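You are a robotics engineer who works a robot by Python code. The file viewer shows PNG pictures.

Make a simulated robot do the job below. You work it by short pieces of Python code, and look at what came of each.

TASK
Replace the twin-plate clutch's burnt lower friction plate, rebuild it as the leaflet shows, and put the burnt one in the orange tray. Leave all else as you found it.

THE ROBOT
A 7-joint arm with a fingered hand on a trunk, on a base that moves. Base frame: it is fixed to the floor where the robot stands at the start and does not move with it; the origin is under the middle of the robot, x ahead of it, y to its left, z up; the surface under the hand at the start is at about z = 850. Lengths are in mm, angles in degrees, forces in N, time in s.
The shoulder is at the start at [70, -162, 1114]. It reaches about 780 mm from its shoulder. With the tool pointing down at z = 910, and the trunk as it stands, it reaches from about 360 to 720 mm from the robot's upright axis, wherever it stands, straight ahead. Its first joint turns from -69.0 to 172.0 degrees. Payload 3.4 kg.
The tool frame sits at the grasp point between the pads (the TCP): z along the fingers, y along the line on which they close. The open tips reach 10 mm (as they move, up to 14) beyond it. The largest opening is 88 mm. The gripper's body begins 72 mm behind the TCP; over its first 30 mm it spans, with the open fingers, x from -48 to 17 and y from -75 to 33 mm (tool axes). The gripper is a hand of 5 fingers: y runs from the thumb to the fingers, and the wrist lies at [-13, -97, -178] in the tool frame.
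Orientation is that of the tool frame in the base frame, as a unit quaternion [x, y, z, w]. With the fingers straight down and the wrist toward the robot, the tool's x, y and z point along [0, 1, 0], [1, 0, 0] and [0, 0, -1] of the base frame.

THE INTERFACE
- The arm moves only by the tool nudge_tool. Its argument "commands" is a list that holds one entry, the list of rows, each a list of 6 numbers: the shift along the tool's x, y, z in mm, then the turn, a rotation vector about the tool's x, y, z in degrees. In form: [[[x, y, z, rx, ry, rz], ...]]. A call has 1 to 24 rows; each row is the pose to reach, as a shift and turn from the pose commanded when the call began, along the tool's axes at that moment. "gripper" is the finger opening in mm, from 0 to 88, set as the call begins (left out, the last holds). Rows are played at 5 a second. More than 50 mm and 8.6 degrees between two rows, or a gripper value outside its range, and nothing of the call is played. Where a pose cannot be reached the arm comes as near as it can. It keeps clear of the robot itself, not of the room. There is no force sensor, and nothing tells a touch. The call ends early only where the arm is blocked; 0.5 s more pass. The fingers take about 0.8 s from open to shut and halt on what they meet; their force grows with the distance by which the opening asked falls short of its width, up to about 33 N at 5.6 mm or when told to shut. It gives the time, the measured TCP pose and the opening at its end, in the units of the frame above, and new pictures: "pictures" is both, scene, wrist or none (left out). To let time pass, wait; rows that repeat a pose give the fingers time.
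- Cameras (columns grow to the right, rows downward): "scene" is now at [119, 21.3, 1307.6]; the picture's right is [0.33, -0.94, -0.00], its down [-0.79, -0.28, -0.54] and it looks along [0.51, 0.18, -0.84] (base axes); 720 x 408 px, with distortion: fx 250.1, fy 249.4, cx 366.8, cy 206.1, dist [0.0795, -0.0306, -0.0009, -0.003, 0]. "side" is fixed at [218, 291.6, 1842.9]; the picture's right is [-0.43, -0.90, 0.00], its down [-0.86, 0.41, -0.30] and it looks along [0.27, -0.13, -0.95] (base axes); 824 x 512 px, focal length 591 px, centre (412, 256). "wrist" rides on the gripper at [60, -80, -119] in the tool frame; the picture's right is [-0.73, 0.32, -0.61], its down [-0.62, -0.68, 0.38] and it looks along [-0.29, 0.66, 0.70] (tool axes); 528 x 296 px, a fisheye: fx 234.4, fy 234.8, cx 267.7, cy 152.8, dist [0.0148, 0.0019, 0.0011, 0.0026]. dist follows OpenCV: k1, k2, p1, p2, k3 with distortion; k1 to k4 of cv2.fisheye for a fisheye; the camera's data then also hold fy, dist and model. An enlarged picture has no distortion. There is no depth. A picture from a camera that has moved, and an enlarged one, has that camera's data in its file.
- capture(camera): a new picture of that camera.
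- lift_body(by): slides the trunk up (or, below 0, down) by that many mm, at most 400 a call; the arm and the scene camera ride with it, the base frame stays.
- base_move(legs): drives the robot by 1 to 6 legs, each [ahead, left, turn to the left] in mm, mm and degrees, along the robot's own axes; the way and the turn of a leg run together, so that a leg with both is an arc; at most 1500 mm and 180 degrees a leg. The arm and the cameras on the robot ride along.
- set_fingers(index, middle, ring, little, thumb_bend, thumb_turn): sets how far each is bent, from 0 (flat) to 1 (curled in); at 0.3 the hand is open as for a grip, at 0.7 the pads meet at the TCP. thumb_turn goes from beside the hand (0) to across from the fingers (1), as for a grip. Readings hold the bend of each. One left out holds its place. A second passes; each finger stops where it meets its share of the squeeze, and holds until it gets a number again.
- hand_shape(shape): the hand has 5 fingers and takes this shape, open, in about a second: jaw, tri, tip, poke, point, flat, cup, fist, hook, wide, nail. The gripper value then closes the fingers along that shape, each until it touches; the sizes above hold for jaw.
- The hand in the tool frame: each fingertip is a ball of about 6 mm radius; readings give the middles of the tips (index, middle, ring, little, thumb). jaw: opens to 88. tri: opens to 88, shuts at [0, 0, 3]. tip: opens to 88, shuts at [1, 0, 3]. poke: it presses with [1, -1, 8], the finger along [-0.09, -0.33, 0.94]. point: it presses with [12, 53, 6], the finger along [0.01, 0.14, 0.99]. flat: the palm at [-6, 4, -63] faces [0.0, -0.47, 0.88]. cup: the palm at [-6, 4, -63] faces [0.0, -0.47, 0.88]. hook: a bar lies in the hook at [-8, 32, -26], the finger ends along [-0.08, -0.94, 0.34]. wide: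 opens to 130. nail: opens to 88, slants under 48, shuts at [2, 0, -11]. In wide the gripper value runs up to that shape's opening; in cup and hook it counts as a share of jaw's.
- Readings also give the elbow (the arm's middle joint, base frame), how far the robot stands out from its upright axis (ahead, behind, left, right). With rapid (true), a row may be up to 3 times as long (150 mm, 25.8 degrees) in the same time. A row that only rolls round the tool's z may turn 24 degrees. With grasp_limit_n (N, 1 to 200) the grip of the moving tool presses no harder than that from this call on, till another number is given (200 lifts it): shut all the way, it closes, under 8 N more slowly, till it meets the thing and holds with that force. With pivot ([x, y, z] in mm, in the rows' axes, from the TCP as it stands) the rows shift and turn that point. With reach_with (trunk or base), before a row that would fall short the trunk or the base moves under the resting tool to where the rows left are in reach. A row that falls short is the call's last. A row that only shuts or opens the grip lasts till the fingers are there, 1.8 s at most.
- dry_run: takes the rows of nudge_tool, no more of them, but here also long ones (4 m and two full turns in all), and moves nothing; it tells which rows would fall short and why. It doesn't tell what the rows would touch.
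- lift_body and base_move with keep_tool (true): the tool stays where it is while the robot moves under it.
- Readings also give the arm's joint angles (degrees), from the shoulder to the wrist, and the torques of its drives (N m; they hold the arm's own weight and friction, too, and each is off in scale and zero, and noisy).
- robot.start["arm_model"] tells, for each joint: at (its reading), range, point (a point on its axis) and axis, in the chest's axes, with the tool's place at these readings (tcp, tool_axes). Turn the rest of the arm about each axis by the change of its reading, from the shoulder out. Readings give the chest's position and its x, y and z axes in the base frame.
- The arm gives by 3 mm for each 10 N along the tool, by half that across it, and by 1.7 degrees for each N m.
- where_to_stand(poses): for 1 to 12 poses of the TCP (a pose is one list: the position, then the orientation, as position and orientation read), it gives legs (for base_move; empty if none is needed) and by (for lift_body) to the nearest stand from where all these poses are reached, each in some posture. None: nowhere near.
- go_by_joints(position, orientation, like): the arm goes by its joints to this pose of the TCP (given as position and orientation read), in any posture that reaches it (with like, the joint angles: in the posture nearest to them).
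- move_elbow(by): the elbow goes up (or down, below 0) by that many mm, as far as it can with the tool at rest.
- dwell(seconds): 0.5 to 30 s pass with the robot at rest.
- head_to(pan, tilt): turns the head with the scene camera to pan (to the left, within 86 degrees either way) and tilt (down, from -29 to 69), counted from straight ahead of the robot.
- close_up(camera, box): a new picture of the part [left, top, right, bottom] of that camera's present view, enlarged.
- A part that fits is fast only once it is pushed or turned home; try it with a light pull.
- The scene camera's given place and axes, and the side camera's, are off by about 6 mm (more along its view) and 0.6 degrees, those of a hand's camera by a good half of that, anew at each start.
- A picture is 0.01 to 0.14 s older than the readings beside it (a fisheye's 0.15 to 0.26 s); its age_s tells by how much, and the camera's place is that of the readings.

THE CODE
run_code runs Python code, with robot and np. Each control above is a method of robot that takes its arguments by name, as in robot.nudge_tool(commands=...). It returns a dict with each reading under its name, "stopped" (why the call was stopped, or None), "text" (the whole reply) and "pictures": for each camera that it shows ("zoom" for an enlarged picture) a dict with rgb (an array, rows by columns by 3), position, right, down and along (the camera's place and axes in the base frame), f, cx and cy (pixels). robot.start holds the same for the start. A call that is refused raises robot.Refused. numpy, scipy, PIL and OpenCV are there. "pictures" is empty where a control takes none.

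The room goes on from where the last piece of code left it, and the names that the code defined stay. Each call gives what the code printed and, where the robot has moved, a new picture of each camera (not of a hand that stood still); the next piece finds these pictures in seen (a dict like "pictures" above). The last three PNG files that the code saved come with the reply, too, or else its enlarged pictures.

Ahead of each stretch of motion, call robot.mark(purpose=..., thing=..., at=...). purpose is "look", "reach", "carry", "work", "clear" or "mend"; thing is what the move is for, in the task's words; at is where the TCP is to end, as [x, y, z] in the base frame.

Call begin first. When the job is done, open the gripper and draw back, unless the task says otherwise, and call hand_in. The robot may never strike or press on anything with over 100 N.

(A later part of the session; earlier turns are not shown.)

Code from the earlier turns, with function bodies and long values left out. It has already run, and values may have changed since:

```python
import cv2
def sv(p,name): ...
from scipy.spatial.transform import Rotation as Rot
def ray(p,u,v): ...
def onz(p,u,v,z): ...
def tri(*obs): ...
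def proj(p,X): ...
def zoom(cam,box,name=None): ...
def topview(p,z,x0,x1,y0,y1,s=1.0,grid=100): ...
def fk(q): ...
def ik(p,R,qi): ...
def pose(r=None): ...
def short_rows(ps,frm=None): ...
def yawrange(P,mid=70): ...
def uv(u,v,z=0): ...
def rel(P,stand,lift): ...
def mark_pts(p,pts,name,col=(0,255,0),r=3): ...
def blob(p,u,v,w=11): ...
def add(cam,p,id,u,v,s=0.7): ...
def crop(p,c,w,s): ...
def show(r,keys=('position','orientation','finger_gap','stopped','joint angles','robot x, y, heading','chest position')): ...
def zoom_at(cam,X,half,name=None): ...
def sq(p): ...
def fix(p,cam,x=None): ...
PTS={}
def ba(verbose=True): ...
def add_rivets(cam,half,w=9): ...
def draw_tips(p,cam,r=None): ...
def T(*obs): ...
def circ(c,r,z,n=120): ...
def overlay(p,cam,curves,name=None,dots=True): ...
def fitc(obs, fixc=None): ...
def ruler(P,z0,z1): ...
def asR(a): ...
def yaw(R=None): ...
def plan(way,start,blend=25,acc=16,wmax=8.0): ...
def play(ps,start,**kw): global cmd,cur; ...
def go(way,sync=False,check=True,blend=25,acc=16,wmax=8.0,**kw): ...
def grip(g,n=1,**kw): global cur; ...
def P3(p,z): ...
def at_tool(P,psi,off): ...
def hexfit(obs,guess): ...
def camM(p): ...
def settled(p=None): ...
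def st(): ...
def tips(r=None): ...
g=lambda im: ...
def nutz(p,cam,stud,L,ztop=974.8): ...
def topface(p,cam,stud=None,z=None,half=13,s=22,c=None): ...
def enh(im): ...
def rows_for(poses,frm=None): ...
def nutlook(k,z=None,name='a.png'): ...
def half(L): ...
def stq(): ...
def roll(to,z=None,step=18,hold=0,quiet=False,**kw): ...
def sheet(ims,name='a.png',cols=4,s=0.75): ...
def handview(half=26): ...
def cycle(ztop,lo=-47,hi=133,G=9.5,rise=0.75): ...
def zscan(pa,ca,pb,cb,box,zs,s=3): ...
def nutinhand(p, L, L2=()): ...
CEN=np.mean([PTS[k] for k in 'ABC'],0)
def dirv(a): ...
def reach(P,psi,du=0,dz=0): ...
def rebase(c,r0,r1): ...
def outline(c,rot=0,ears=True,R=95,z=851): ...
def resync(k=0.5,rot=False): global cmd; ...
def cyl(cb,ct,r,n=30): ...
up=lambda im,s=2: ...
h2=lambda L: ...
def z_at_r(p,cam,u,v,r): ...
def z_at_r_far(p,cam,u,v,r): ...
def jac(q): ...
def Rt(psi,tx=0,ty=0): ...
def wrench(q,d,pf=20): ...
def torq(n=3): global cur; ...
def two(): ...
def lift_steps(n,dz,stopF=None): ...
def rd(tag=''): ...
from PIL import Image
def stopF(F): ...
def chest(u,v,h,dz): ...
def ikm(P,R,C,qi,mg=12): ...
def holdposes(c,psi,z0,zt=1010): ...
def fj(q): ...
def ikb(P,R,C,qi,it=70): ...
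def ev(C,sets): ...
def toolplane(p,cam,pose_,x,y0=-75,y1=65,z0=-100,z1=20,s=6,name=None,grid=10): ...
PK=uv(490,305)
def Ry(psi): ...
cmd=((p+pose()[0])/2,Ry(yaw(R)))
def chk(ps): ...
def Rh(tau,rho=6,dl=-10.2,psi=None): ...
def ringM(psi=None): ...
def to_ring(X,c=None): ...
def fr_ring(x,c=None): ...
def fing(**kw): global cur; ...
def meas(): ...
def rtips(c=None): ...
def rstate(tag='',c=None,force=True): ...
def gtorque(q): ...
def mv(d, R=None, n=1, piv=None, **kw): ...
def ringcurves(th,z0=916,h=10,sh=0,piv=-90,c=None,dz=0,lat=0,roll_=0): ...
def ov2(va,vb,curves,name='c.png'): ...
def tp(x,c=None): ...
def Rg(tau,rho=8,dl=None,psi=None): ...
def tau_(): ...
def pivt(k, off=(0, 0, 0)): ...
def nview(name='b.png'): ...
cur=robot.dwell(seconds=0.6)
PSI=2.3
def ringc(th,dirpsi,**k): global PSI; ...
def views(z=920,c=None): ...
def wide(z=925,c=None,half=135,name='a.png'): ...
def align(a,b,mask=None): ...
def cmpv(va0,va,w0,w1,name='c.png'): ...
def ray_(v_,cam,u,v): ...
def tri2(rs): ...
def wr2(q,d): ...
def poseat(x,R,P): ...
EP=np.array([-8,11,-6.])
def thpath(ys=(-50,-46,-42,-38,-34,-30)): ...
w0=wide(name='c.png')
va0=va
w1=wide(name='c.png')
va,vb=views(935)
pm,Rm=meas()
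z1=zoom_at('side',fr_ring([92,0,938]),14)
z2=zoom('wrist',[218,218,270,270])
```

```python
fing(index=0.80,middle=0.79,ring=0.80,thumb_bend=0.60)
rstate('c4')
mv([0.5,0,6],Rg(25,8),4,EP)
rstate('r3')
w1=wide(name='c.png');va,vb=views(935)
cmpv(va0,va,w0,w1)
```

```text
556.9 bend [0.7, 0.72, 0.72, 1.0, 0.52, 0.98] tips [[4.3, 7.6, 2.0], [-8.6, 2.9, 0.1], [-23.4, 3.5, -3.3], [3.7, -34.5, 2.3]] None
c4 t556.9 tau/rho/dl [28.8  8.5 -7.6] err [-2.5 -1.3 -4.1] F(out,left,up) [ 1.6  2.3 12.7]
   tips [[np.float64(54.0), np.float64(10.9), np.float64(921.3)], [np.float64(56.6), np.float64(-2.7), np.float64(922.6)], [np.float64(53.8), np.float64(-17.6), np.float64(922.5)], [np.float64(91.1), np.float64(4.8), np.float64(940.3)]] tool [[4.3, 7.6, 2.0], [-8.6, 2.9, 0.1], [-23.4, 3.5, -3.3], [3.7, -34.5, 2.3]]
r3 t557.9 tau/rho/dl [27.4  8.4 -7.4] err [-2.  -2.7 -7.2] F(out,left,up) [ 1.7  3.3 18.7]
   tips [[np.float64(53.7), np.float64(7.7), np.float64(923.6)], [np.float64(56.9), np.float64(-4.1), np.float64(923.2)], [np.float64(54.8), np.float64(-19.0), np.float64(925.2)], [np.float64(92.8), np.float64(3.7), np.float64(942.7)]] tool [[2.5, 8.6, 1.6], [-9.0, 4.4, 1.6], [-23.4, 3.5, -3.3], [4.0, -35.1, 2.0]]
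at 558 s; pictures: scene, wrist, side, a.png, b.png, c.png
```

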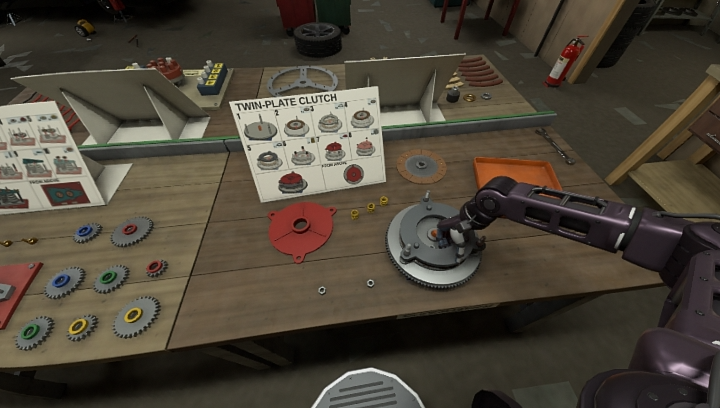

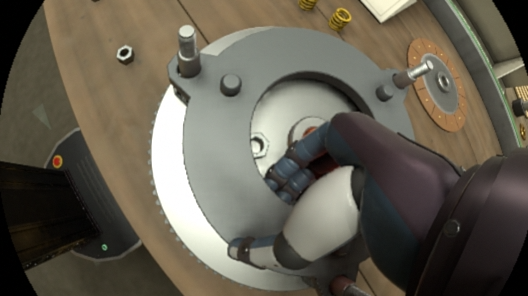

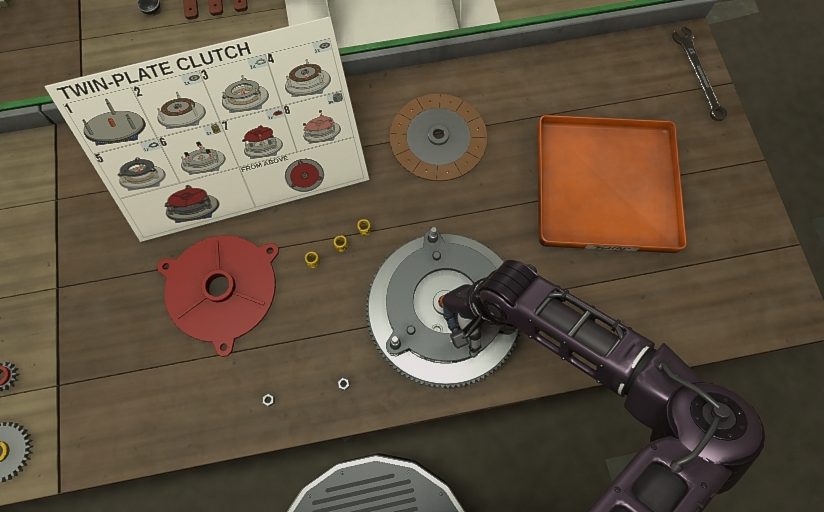

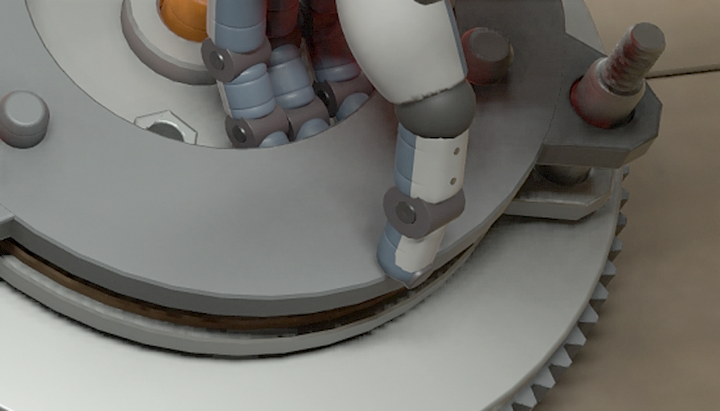

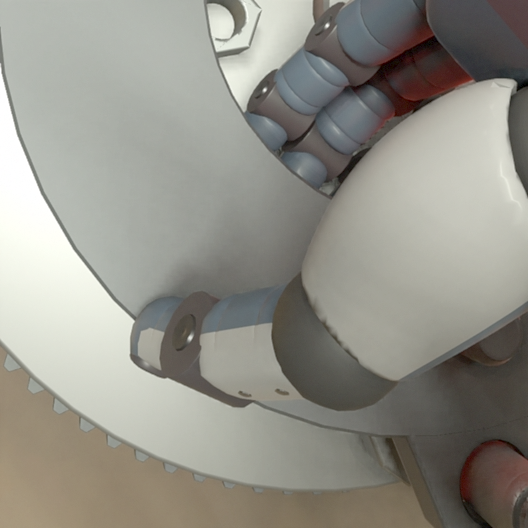

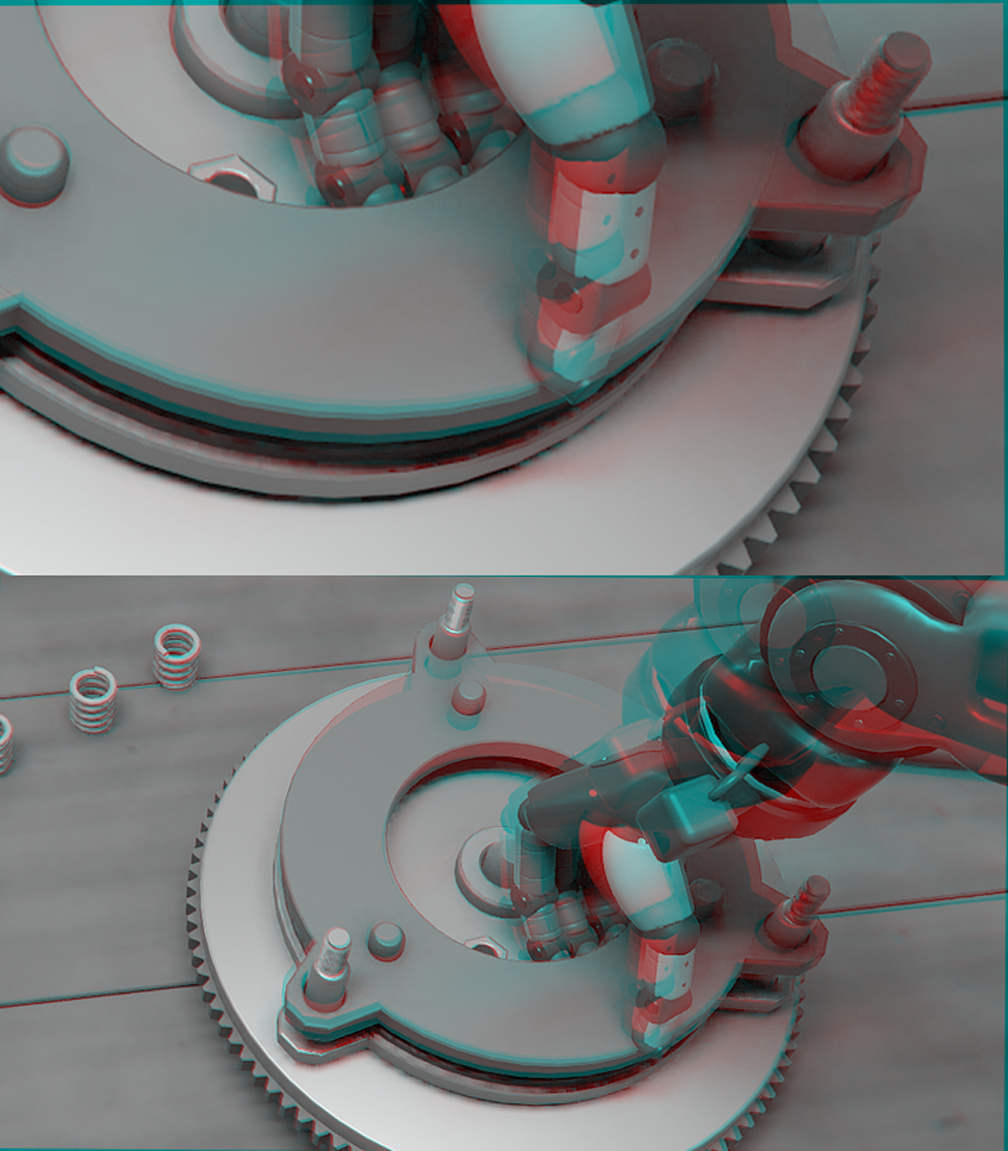

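```python
from scipy.optimize import least_squares
from scipy.ndimage import map_coordinates,gaussian_filter
RP=dict(ro=94.3,ri=52.3,h=10.,ch=0.7)
def rpose(x):
    # x: centre of the underside (3), slope along base x, slope along base y (deg)
    n=np.array([-np.tan(np.radians(x[3])),-np.tan(np.radians(x[4])),1.]);n/=np.linalg.norm(n)
    ax=np.cross([0,0,1],n);R=Rot.from_rotvec(ax/max(np.linalg.norm(ax),1e-9)*np.arcsin(np.linalg.norm(ax))).as_matrix()
    return np.array(x[:3]),R
def rpts(x,r,z,a):
    c,R=rpose(x);return c+np.stack([r*np.cos(a),r*np.sin(a),np.full_like(a,z)],1)@R.T
def rviews(c,cams=('scene','side','wrist')):
    out=[]
    for cam in cams:
        p=robot.capture(camera=cam)['pictures'][cam];H,W=p['rgb'].shape[:2]
        uvs=proj(p,rpts([*c,0,0],120,5,np.linspace(0,6.28,60)))
        lo=np.maximum(uvs.min(0)-3,0);hi=np.minimum(uvs.max(0)+3,[W,H])
        if cam=='wrist':
            lo=np.maximum(lo,[150,10]);hi=np.minimum(hi,[420,296])
        out.append((cam,zoom(cam,[int(lo[0]),int(lo[1]),int(hi[0]),int(hi[1])])))
    return out
def rfit(vs,x0,rp=None,yaw0=-14.7,name='c.png',its=(5,3,2,1.2,1.0),show=True):
    rp=rp or RP;x=np.array(x0,float);a=np.linspace(0,2*np.pi,180,endpoint=False)
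    ear=np.abs(((np.degrees(a)-yaw0+60)%120)-60)<14
    dat=[]
    for cam,p in vs:
        im=p['rgb'].astype(np.float32);L=np.log(gaussian_filter(im.mean(2),1.0)+8);dat.append((cam,fix(p,cam),L))
    for rng in its:
        M=[]
        for cam,q,L in dat:
            c,R=rpose(x);v=R.T@(q['position']-c);near=(np.cos(a)*v[0]+np.sin(a)*v[1])
            sets=[(rp['ro'],rp['h']-rp['ch'],~ear),(rp['ri'],rp['h'],np.ones(len(a),bool)),(rp['ro']+.5,0,~ear&(near>rp['ro']+40)),(rp['ri'],0,near<rp['ri']-40)]
            for r,z,m in sets:
                aa=a[m]
                if len(aa)==0: continue
                P=rpts(x,r,z,aa);u=proj(q,P);t=proj(q,rpts(x,r,z,aa+0.01))-u;t/=np.linalg.norm(t,axis=1)[:,None];n=np.c_[-t[:,1],t[:,0]]
                sc_=q['f']/((P-q['position'])@q['along'])
                s=np.linspace(-1,1,41)[None,:]*(rng*sc_)[:,None]
                pr=0
                for k in (-2,0,2):
                    Q=u[:,None,:]+s[...,None]*n[:,None,:]+k*t[:,None,:]
                    f_=lambda Q:map_coordinates(L,[Q[...,1],Q[...,0]],order=1,mode='nearest')
                    pr=pr+(f_(Q+n[:,None,:])-f_(Q-n[:,None,:]))/3
                pr=np.abs(pr)*np.exp(-0.5*(np.linspace(-1,1,41)/0.9)**2);j=pr.argmax(1);st_=pr.max(1)
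                ok=(st_>0.035)&(j>0)&(j<40)&(u[:,0]>3)&(u[:,1]>3)&(u[:,0]<L.shape[1]-3)&(u[:,1]<L.shape[0]-3)&(sc_>0)
                tg=u+s[np.arange(len(j)),j][:,None]*n
                M.append((q,r,z,aa[ok],tg[ok],n[ok],sc_[ok],cam))
        def res(x): return np.concatenate([((proj(q,rpts(x,r,z,aa))-tg)*n).sum(1)/sc_ for q,r,z,aa,tg,n,sc_,cam in M if len(aa)])
        x=least_squares(res,x,loss='cauchy',f_scale=max(0.35,rng*0.2)).x
    r_=res(x)
    if show:
        ims=[]
        for cam,p in vs:
            im=overlay(dict(p,rgb=g(p['rgb'])),cam,[rpts(x,rp['ro']+.5,0,a),rpts(x,rp['ro'],rp['h']-rp['ch'],a),rpts(x,rp['ri'],rp['h'],a),rpts(x,rp['ri'],0,a)])
            ims.append(cv2.resize(im,None,fx=480/im.shape[0],fy=480/im.shape[0],interpolation=cv2.INTER_AREA))
        Image.fromarray(np.hstack(ims)).save(name)
    return x,len(r_),float(np.median(np.abs(r_)))
def rshow(x,c=None):
    M_=ringM();s=np.array([x[3],x[4],0])@M_
    ez={k:round(float(x[2]+np.tan(np.radians(x[3]))*(PTS[k][0]-CEN[0])+np.tan(np.radians(x[4]))*(PTS[k][1]-CEN[1])),1) for k in 'ABC'}
    print('ring centre(out,left,z)',to_ring(x[:3],c).round(1),'near-side-up %.1f left-up %.1f'%(s[0],s[1]),'ear undersides',ez)
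vs=rviews([*CEN,927])
XR,n_,e_=rfit(vs,[*CEN,927,-1,-1]);print(XR.round(2),n_,e_);rshow(XR)
for i in range(3):
    x_,n_,e_=rfit([vs[i]],XR,show=False,its=(2,1.2));print(vs[i][0],n_,round(e_,2));rshow(x_)
```

```text
[391.47 151.98 977.37 931.44  -4.    -1.  ] 518 0.3063562020485303
ring centre(out,left,z) [  2.6   2.4 977.4] near-side-up -930.5 left-up -41.4 ear undersides {'A': 1041.4, 'B': 937.4, 'C': 953.3}
scene 191 0.34
ring centre(out,left,z) [ -0.1  -1.8 971.8] near-side-up -928.1 left-up -42.8 ear undersides {'A': 1030.9, 'B': 938.0, 'C': 946.6}
side 223 0.37
ring centre(out,left,z) [  3.3   2.8 979.4] near-side-up -932.7 left-up -43.2 ear undersides {'A': 1049.7, 'B': 937.7, 'C': 950.7}
wrist 111 0.32
ring centre(out,left,z) [  2.1   2.  977.8] near-side-up -928.9 left-up -40.0 ear undersides {'A': 1037.3, 'B': 939.1, 'C': 957.1}
at 558 s; pictures: none, as the robot has not moved
```

```python
C2=np.array(CEN[:2],float)
vs=rviews([*C2,927])
XR,n_,e_=rfit(vs,[*C2,927,-1,-1]);print(XR.round(2),n_,e_);rshow(XR)
for i in range(3):
    x_,n_,e_=rfit([vs[i]],XR,show=False,its=(2,1.2));print(vs[i][0],n_,round(e_,2));rshow(x_)
```

```text
[393.97 149.92 927.95  -0.38  -2.33] 1018 0.2541637043111831
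ring centre(out,left,z) [  0.2   0.2 927.9] near-side-up 0.5 left-up -2.3 ear undersides {'A': 928.4, 'B': 931.5, 'C': 924.0}
scene 396 0.21
ring centre(out,left,z) [  2.9   3.6 934.2] near-side-up 1.6 left-up -1.7 ear undersides {'A': 932.4, 'B': 938.5, 'C': 931.8}
side 413 0.23
ring centre(out,left,z) [  2.3   1.8 938.1] near-side-up 3.2 left-up -0.6 ear undersides {'A': 932.8, 'B': 943.2, 'C': 938.4}
wrist 282 0.23
ring centre(out,left,z) [  1.7  -0.9 927.9] near-side-up -0.0 left-up -0.6 ear undersides {'A': 928.3, 'B': 928.6, 'C': 926.9}
at 558 s; pictures: none, as the robot has not moved
```

```python
def Rw(pitch=0,roll=0,yaw_=0,R=None):
    # world turns in the ring frame: pitch>0 raises the near side, roll>0 raises the left side, yaw>0 anticlockwise
    R=cmd[1] if R is None else R;M_=ringM();o,l=M_[:,0],M_[:,1];z=np.array([0,0,1.])
    Q=Rot.from_rotvec(np.radians(yaw_)*z)*Rot.from_rotvec(np.radians(roll)*np.cross(l,z))*Rot.from_rotvec(np.radians(pitch)*np.cross(o,z))
    return Q.as_matrix()@R
def eul(R): return Rot.from_matrix(Ry(PSI).T@R).as_euler('XYZ',degrees=True).round(1)
print(eul(Rw(5)),eul(Rw(0,3)),eul(Rw(0,0,12.5)))
P_=to_ring(cmd[0]+cmd[1]@EP);print(P_)
for pt,dz in ((9,-10),(0,0),(-4,0),(0,40),(0,80),(-4,80),(4,80)):
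    print(pt,dz,chk([poseat(P_+[0,0,dz],Rw(pt,0,12.5),EP)]))
def carrypose(c,dyaw,dz,R,pitch=0):
    Q=Rot.from_euler('z',dyaw,degrees=True).as_matrix();p=fr_ring(P_)-R@EP
    return (P3(c,0)+Q@(p-P3(CEN,0))+[0,0,dz],Q@R)
print(PK)
for dy in (-20,-10,0,10):
    for dz,pt in ((80,0),(-30,0),(-68,4.5)):
        print(dy,dz,chk([carrypose(PK,dy,dz,Rw(pt,0,12.5))]))
```

```text
[30.  8. -7.] [25.2 10.7 -8.3] [ 26.1   2.6 -18.3]
[ 49.62  -0.74 934.98]
9 -10 ok
0 0 ok
-4 0 ok
0 40 ok
0 80 ok
-4 80 ok
4 80 ok
[413.94 401.8    0.  ]
-20 80 ok
-20 -30 ok
-20 -68 ok
-10 80 ok
-10 -30 ok
-10 -68 ok
0 80 ok
0 -30 ok
0 -68 ok
10 80 ok
10 -30 ok
10 -68 ok
at 558 s; pictures: scene, wrist, side
```

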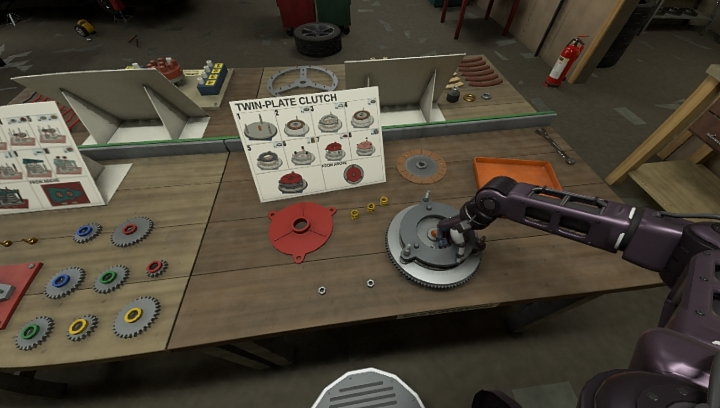

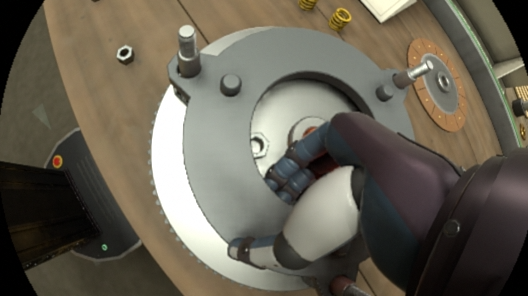

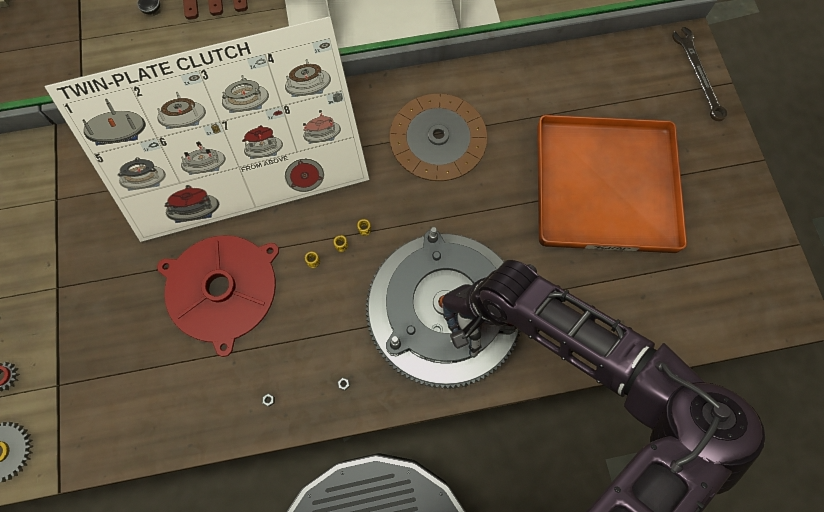

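```python
robot.mark(purpose='mend',thing='pressure ring',at=[float(x) for x in cmd[0]+[0,0,-10]])
mv([-0.5,0,-7],Rg(28.5,8),4,EP)
fing(index=0.765,middle=0.755,ring=0.77,thumb_bend=0.48)
rstate('u1')
mv([-1.5,0,-3],Rg(34,8),4,EP)
fing(index=0.735,middle=0.725,ring=0.74,thumb_bend=0.36)
rstate('u2')
CP=np.array([-9,7,-6.])
mv([0,0,0],Rw(0,0,12.5),5,CP)
rstate('yaw')
print(to_ring(thpath()).round(1))
vs=rviews([*C2,925]);XR,n_,e_=rfit(vs,[*C2,924,-4.5,0]);print(n_,e_);rshow(XR)
va,vb=views(935)
```

```text
560.2 bend [0.72, 0.74, 0.74, 1.0, 0.4, 0.98] tips [[6.2, 3.1, -0.1], [-8.5, 0.1, -3.6], [-22.2, -0.7, -6.8], [3.6, -42.9, 2.2]] None
u1 t560.2 tau/rho/dl [29.1  8.  -7. ] err [-3.  -1.6 -5.1] F(out,left,up) [ 3.  4. 14.]
   tips [[np.float64(56.4), np.float64(11.5), np.float64(923.9)], [np.float64(56.8), np.float64(-3.8), np.float64(925.7)], [np.float64(55.4), np.float64(-17.8), np.float64(926.4)], [np.float64(97.7), np.float64(3.7), np.float64(943.0)]] tool [[6.2, 3.1, -0.1], [-8.5, 0.1, -3.6], [-22.2, -0.7, -6.8], [3.6, -42.9, 2.2]]
562.9 bend [0.72, 0.74, 0.74, 1.0, 0.35, 0.97] tips [[3.2, 3.4, 0.7], [-8.9, 0.1, -2.7], [-23.5, -0.1, -6.9], [2.3, -46.9, 2.0]] None
u2 t562.9 tau/rho/dl [33.4  8.1 -6.8] err [-1.6  0.1 -1.4] F(out,left,up) [2.1 1.8 9.2]
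   tips [[np.float64(56.3), np.float64(10.3), np.float64(924.3)], [np.float64(56.9), np.float64(-2.4), np.float64(926.7)], [np.float64(54.5), np.float64(-17.4), np.float64(927.6)], [np.float64(99.1), np.float64(3.8), np.float64(949.9)]] tool [[3.2, 3.4, 0.7], [-8.9, 0.1, -2.7], [-23.5, -0.1, -6.9], [2.3, -46.9, 2.0]]
yaw t564.5 tau/rho/dl [ 34.2   1.2 -16.8] err [-1.6 -0.7 -1.4] F(out,left,up) [2.8 1.2 7.8]
   tips [[np.float64(61.1), np.float64(7.9), np.float64(925.4)], [np.float64(55.7), np.float64(-4.4), np.float64(919.3)], [np.float64(51.0), np.float64(-17.7), np.float64(927.6)], [np.float64(99.3), np.float64(-7.7), np.float64(949.8)]] tool [[4.1, 1.0, 1.0], [-10.0, 5.0, 2.8], [-22.3, 0.5, -7.0], [2.3, -46.9, 2.0]]
[[100.3 -12.7 951.5]
 [ 97.6 -11.5 948.6]
 [ 94.9 -10.4 945.7]
 [ 92.   -9.2 943.2]
 [ 89.1  -8.  940.7]
 [ 86.1  -6.9 938.2]]
987 0.24080591912104146
ring centre(out,left,z) [ -0.   -0.2 926.8] near-side-up 5.6 left-up -0.1 ear undersides {'A': 917.0, 'B': 934.4, 'C': 929.0}
at 564 s; pictures: scene, wrist, side, a.png, b.png
```

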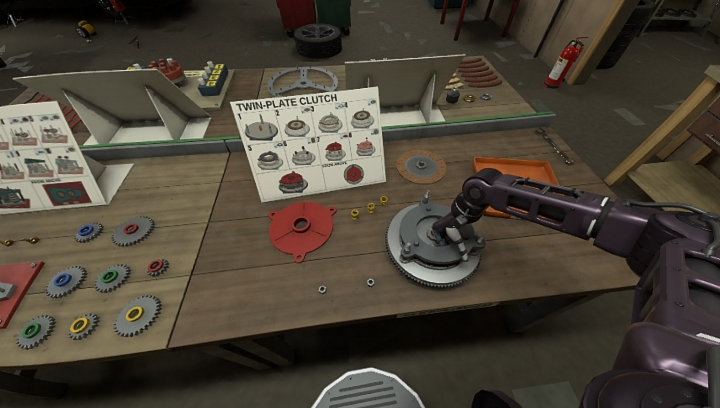

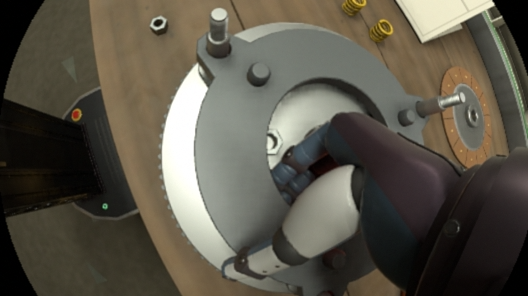

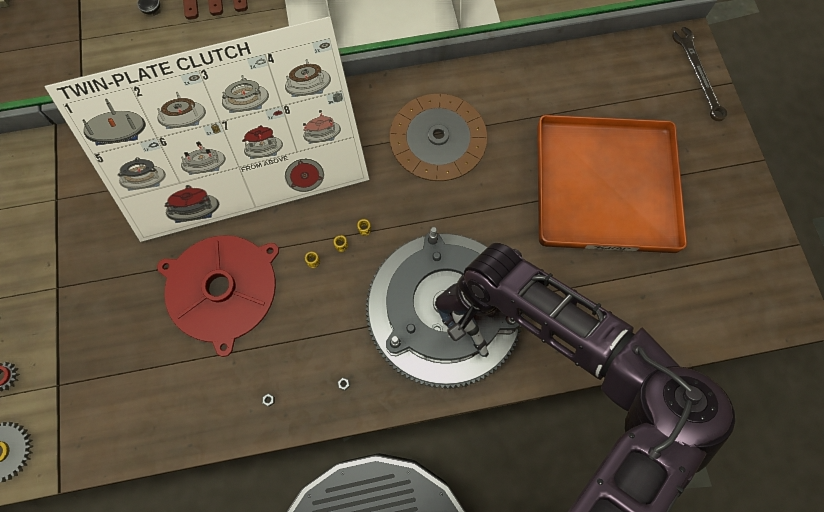

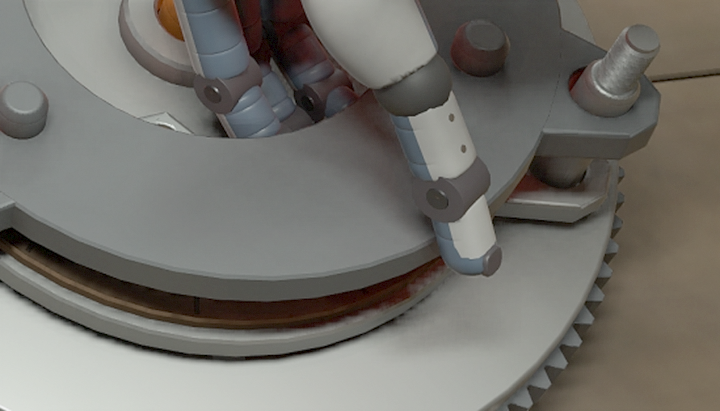

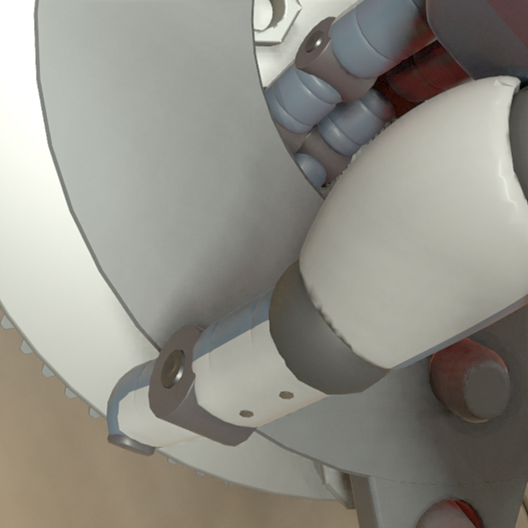

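```python
print(cur['bend'])
z1=zoom_at('scene',fr_ring([42,0,930]),9);Image.fromarray(g(z1['rgb'])).save('a.png')
z2=zoom('wrist',[258,135,330,207]);Image.fromarray(g(z2['rgb'])).save('b.png')
z3=zoom_at('side',fr_ring([42,0,930]),22);Image.fromarray(g(z3['rgb'])).save('c.png')
```

```text
[0.72, 0.7, 0.74, 1.0, 0.35, 0.97]
at 564 s; pictures: a.png, b.png, c.png
```

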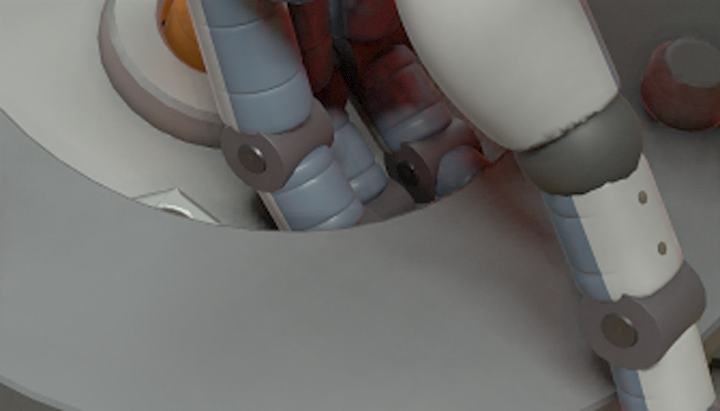

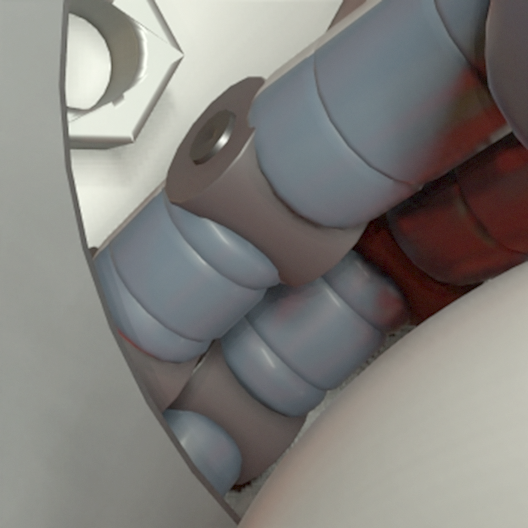

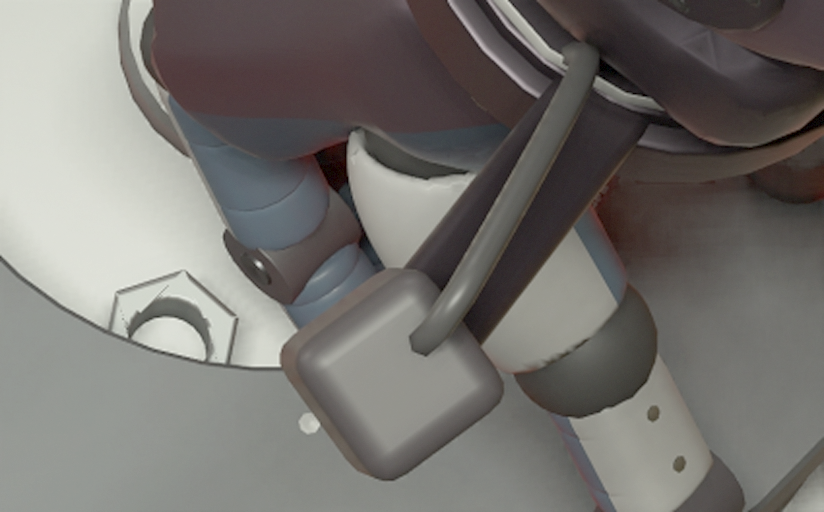

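```python
fing(index=0.705,middle=0.715,ring=0.72)
rstate('f')
print(to_ring(thpath()).round(1))
vs=rviews([*C2,925]);XR,n_,e_=rfit(vs,[*C2,925,-5,0]);print(n_,e_);rshow(XR)
def edge_(x,lat,r=94.5,z=10,rp=None):
    c,R=rpose(x);M_=ringM();v=np.sqrt(r*r-lat*lat)*M_[:,0]+lat*M_[:,1]+[0,0,z];return to_ring(c+R@v).round(1)
print('edge',edge_(XR,-7))
va,vb=views(935)
```

```text
565.8 bend [0.62, 0.72, 0.72, 1.0, 0.36, 0.97] tips [[4.2, 9.0, 5.3], [-9.3, 1.1, 1.9], [-22.5, 4.7, -4.0], [2.7, -47.6, 1.5]] None
f t565.8 tau/rho/dl [ 34.8   0.8 -17. ] err [-2.8 -2.3  0.6] F(out,left,up) [4.7 2.4 3.6]
   tips [[np.float64(56.1), np.float64(8.8), np.float64(919.6)], [np.float64(57.2), np.float64(-6.5), np.float64(924.3)], [np.float64(47.9), np.float64(-18.1), np.float64(924.8)], [np.float64(98.1), np.float64(-9.3), np.float64(953.2)]] tool [[4.2, 9.0, 5.3], [-9.3, 1.1, 1.9], [-22.5, 4.7, -4.0], [2.7, -47.6, 1.5]]
[[ 98.6 -14.5 954.1]
 [ 96.  -13.3 951.2]
 [ 93.4 -12.1 948.2]
 [ 90.5 -11.  945.7]
 [ 87.6  -9.8 943.1]
 [ 84.7  -8.6 940.6]]
965 0.23506045980332424
ring centre(out,left,z) [  0.3  -0.5 925.8] near-side-up 5.5 left-up -1.8 ear undersides {'A': 917.0, 'B': 935.5, 'C': 924.8}
edge [ 93.1  -7.  945. ]
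at 566 s; pictures: scene, wrist, side, a.png, b.png
```

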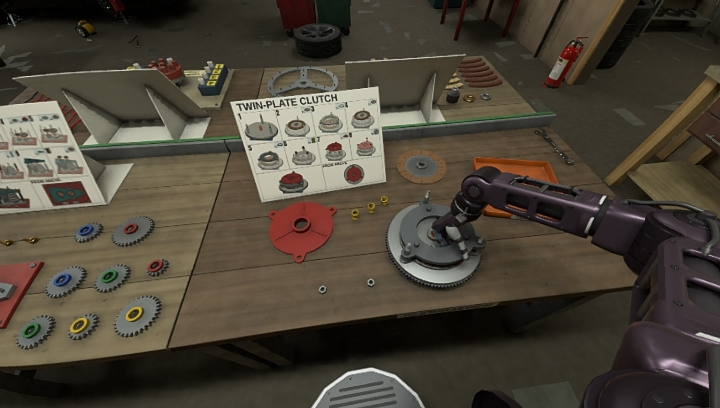

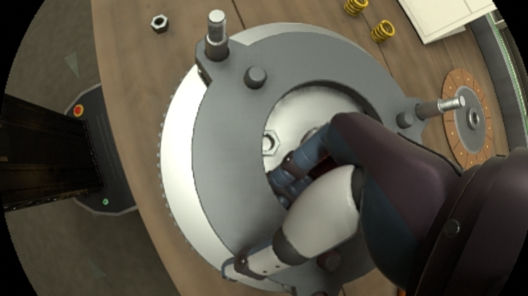

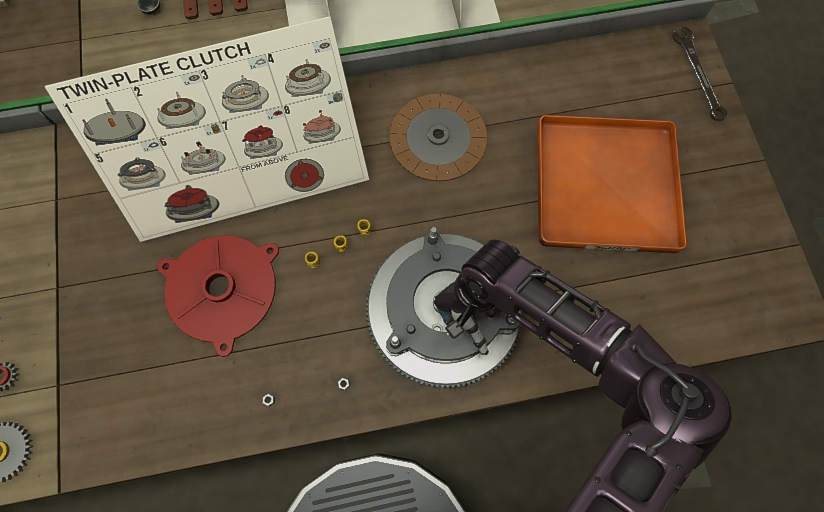

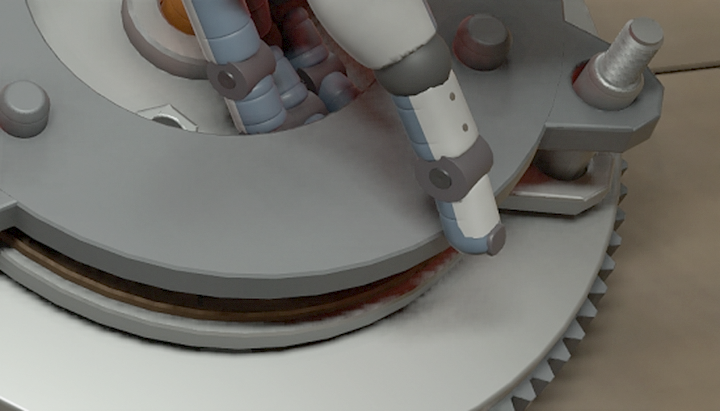

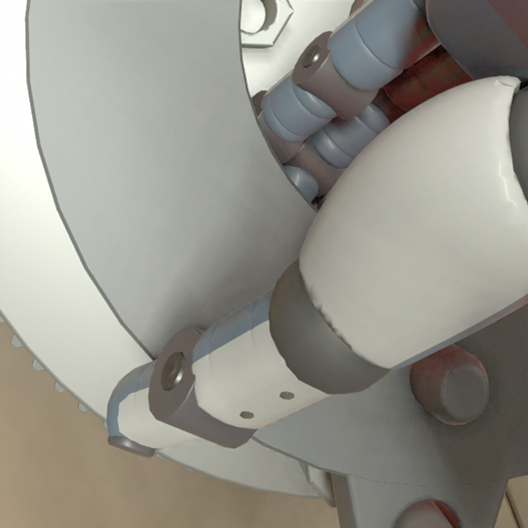

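```python
fing(index=0.718)
rstate('f')
mv([4,1.5,0],Rw(1,0,0),3,CP)
rstate('p');print(cur['bend'])
print(to_ring(thpath()).round(1))
vs=rviews([*C2,925]);XR,n_,e_=rfit(vs,XR);print(n_,e_);rshow(XR)
print('edge',edge_(XR,-7))
va,vb=views(935)
```

```text
567.2 bend [0.61, 0.71, 0.72, 1.0, 0.35, 0.97] tips [[6.1, 8.7, 4.9], [-8.6, 3.0, 1.8], [-22.9, 3.0, -4.1], [2.7, -47.6, 1.5]] None
f t567.2 tau/rho/dl [ 34.8   0.7 -17.1] err [-3.3 -2.8  1. ] F(out,left,up) [4.8 4.2 2.3]
   tips [[np.float64(56.0), np.float64(10.0), np.float64(920.8)], [np.float64(55.3), np.float64(-5.7), np.float64(923.8)], [np.float64(48.6), np.float64(-19.5), np.float64(926.2)], [np.float64(97.6), np.float64(-9.8), np.float64(953.5)]] tool [[6.1, 8.7, 4.9], [-8.6, 3.0, 1.8], [-22.9, 3.0, -4.1], [2.7, -47.6, 1.5]]
p t568.3 tau/rho/dl [ 35.4   0.6 -16.9] err [-7.2 -3.6  1.7] F(out,left,up) [10.   8.2  0.7]
   tips [[np.float64(54.8), np.float64(10.3), np.float64(920.2)], [np.float64(55.4), np.float64(-5.0), np.float64(924.7)], [np.float64(47.6), np.float64(-19.0), np.float64(926.4)], [np.float64(97.4), np.float64(-8.9), np.float64(954.8)]] tool [[5.1, 10.4, 5.3], [-8.6, 3.0, 1.8], [-23.5, 4.1, -4.3], [2.7, -47.6, 1.5]]
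[0.61, 0.71, 0.72, 1.0, 0.35, 0.97]
[[ 97.9 -14.1 955.7]
 [ 95.3 -13.  952.8]
 [ 92.7 -11.8 949.9]
 [ 89.9 -10.6 947.3]
 [ 87.   -9.5 944.7]
 [ 84.1  -8.3 942.1]]
921 0.23783151239384218
ring centre(out,left,z) [  0.1  -0.5 925.7] near-side-up 5.5 left-up -2.2 ear undersides {'A': 917.2, 'B': 935.9, 'C': 924.1}
edge [ 93.  -7. 945.]
at 568 s; pictures: scene, wrist, side, a.png, b.png
```

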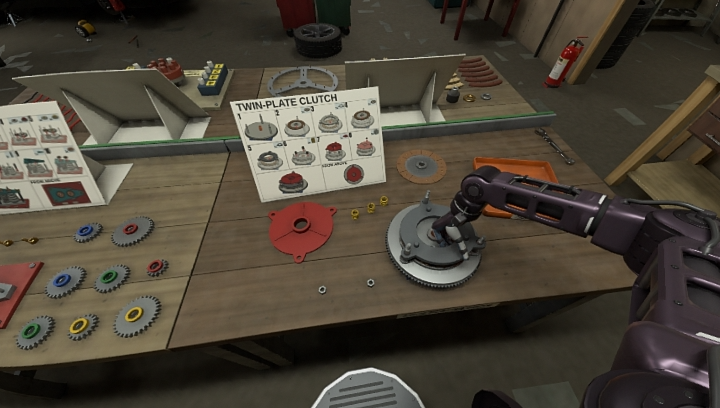

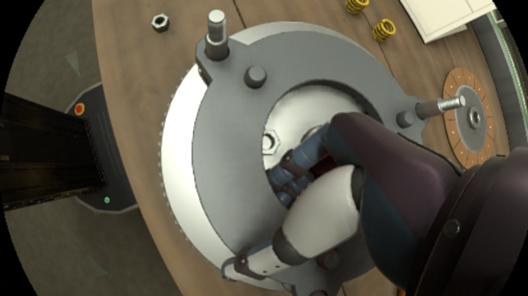

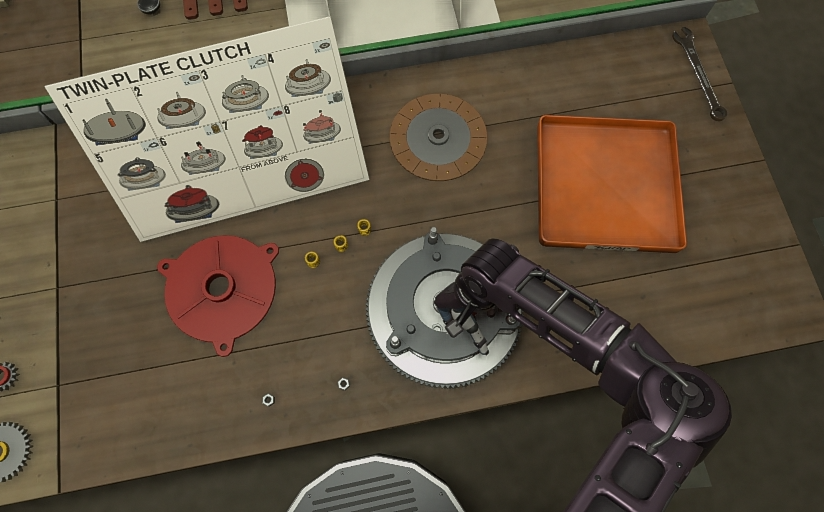

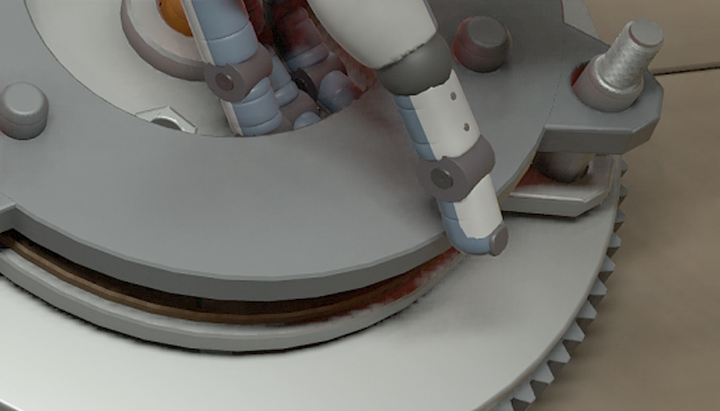

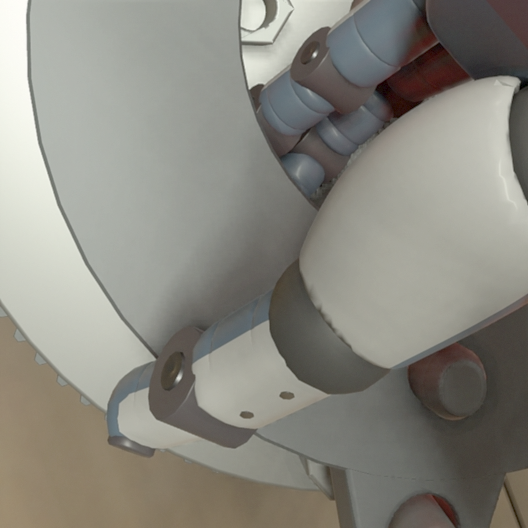

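```python
mv([-2.5,-1.5,-1],Rw(0,3,-2),3,CP)
fing(index=0.745,middle=0.728,ring=0.735)
rstate('p');print(cur['bend'])
print(to_ring(thpath()).round(1))
vs=rviews([*C2,925]);XR,n_,e_=rfit(vs,XR);print(n_,e_);rshow(XR)
print('edge',edge_(XR,-7))
va,vb=views(935)
```

```text
570.8 bend [0.65, 0.72, 0.73, 1.0, 0.35, 0.97] tips [[5.2, 8.7, 4.0], [-9.4, 1.8, 1.9], [-22.3, 2.0, -5.4], [2.7, -47.6, 1.5]] None
p t570.8 tau/rho/dl [ 35.6   4.4 -17.4] err [-3.4 -0.3  0.9] F(out,left,up) [ 2.6  1.7 -0. ]
   tips [[np.float64(56.4), np.float64(12.3), np.float64(921.2)], [np.float64(57.7), np.float64(-3.9), np.float64(923.2)], [np.float64(50.7), np.float64(-16.6), np.float64(926.0)], [np.float64(98.8), np.float64(-7.1), np.float64(952.9)]] tool [[5.2, 8.7, 4.0], [-9.4, 1.8, 1.9], [-22.3, 2.0, -5.4], [2.7, -47.6, 1.5]]
[0.65, 0.72, 0.73, 1.0, 0.35, 0.97]
[[ 99.5 -12.3 953.5]
 [ 96.9 -11.1 950.6]
 [ 94.2  -9.8 947.7]
 [ 91.3  -8.6 945.2]
 [ 88.5  -7.4 942.7]
 [ 85.6  -6.1 940.1]]
1029 0.24821705152341295
ring centre(out,left,z) [  0.7  -0.1 927. ] near-side-up 5.6 left-up -2.1 ear undersides {'A': 918.3, 'B': 937.1, 'C': 925.6}
edge [ 93.5  -6.6 946.4]
at 571 s; pictures: scene, wrist, side, a.png, b.png
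```

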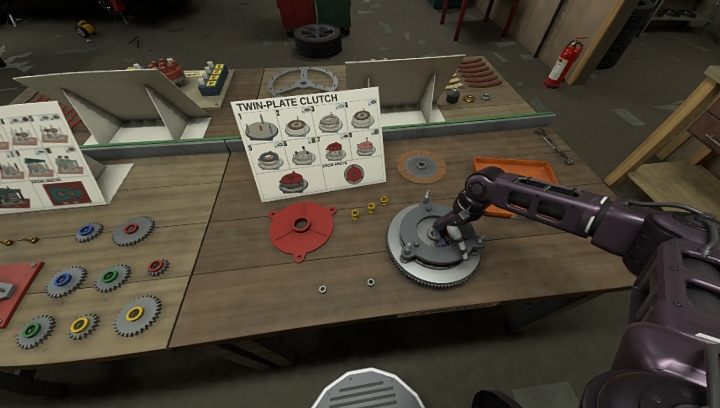

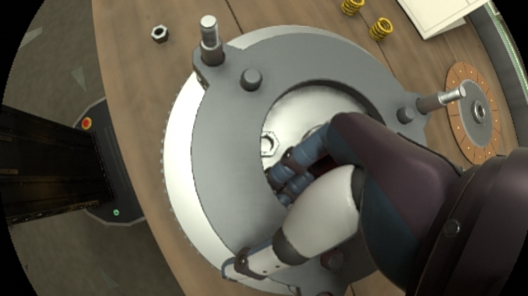

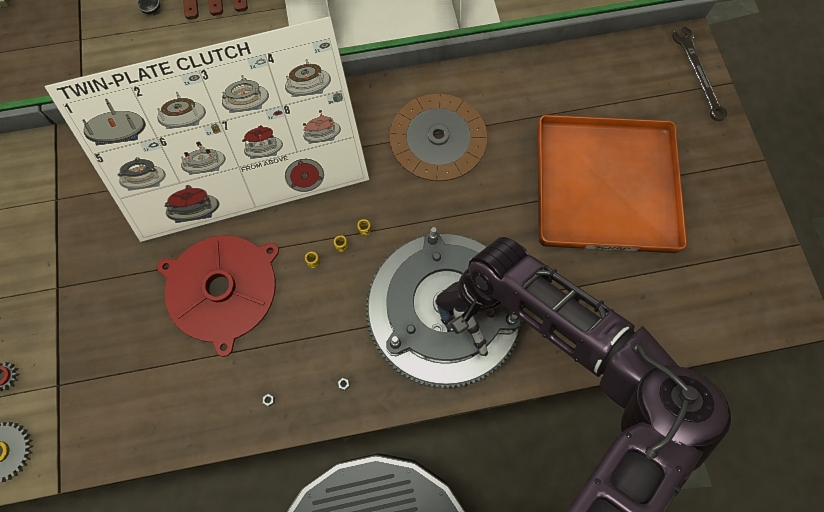

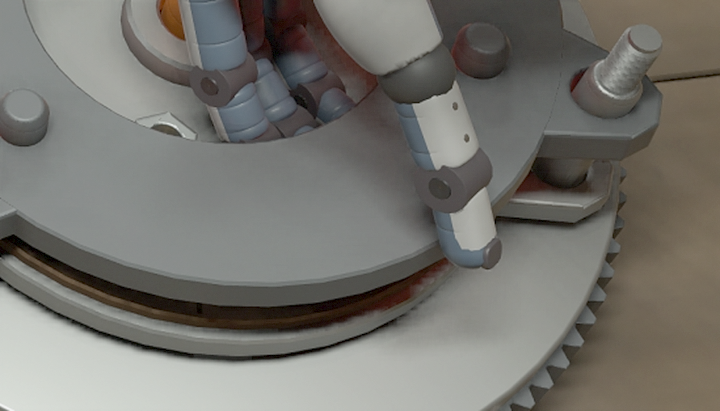

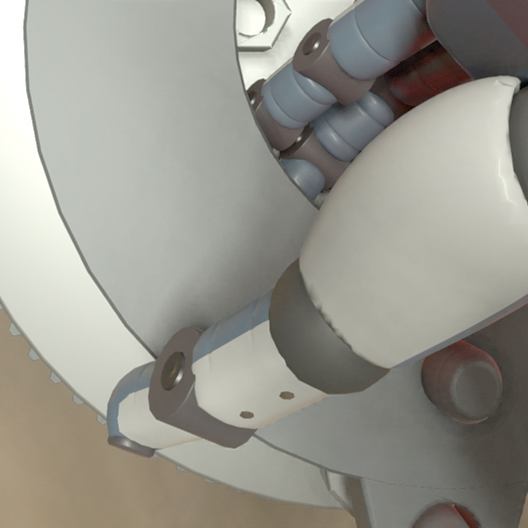

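```python
pm,Rm=meas()
X,e=tri2([ray_(va,'scene',209,86),ray_(vb,'wrist',313,46)]);print('idxPIP',to_ring(X).round(1),(Rm.T@(X-pm)).round(1),e)
o,d=ray_(vb,'wrist',255,100)
for s in np.arange(140,165,2.):
    Y=o+d*s
    if abs(np.linalg.norm(Y-X)-22)<3: print(s,to_ring(Y).round(1),(Rm.T@(Y-pm)).round(1),np.linalg.norm(Y-X).round(1))
print('TCP',to_ring(pm).round(1),'little',rtips()[3].round(1),cur['fingertips'][3])
z1=zoom_at('scene',fr_ring([42,0,930]),10);Image.fromarray(g(z1['rgb'])).save('a.png')
z2=zoom('wrist',[255,130,335,210]);Image.fromarray(g(z2['rgb'])).save('b.png')
z3=zoom_at('side',fr_ring([30,-10,930]),45);Image.fromarray(g(z3['rgb'])).save('c.png')
```

```text
idxPIP [ 28.9  19.8 939.4] [ 11.2  22.8 -26.2] [np.float64(0.94), np.float64(0.94)]
154.0 [ 45.7  18.  929.4] [10.5 14.4 -8.4] 19.7
156.0 [ 45.5  17.8 927.4] [ 9.8 15.6 -6.9] 20.6
158.0 [ 45.3  17.6 925.4] [ 9.1 16.8 -5.5] 21.7
160.0 [ 45.1  17.4 923.5] [ 8.4 17.9 -4. ] 22.9
162.0 [ 44.8  17.2 921.5] [ 7.7 19.1 -2.5] 24.2
TCP [ 59.9   4.4 927.9] little [ 27.9 -30.3 971.3] [-29.3, -8.4, -56.4]
at 571 s; pictures: a.png, b.png, c.png
```

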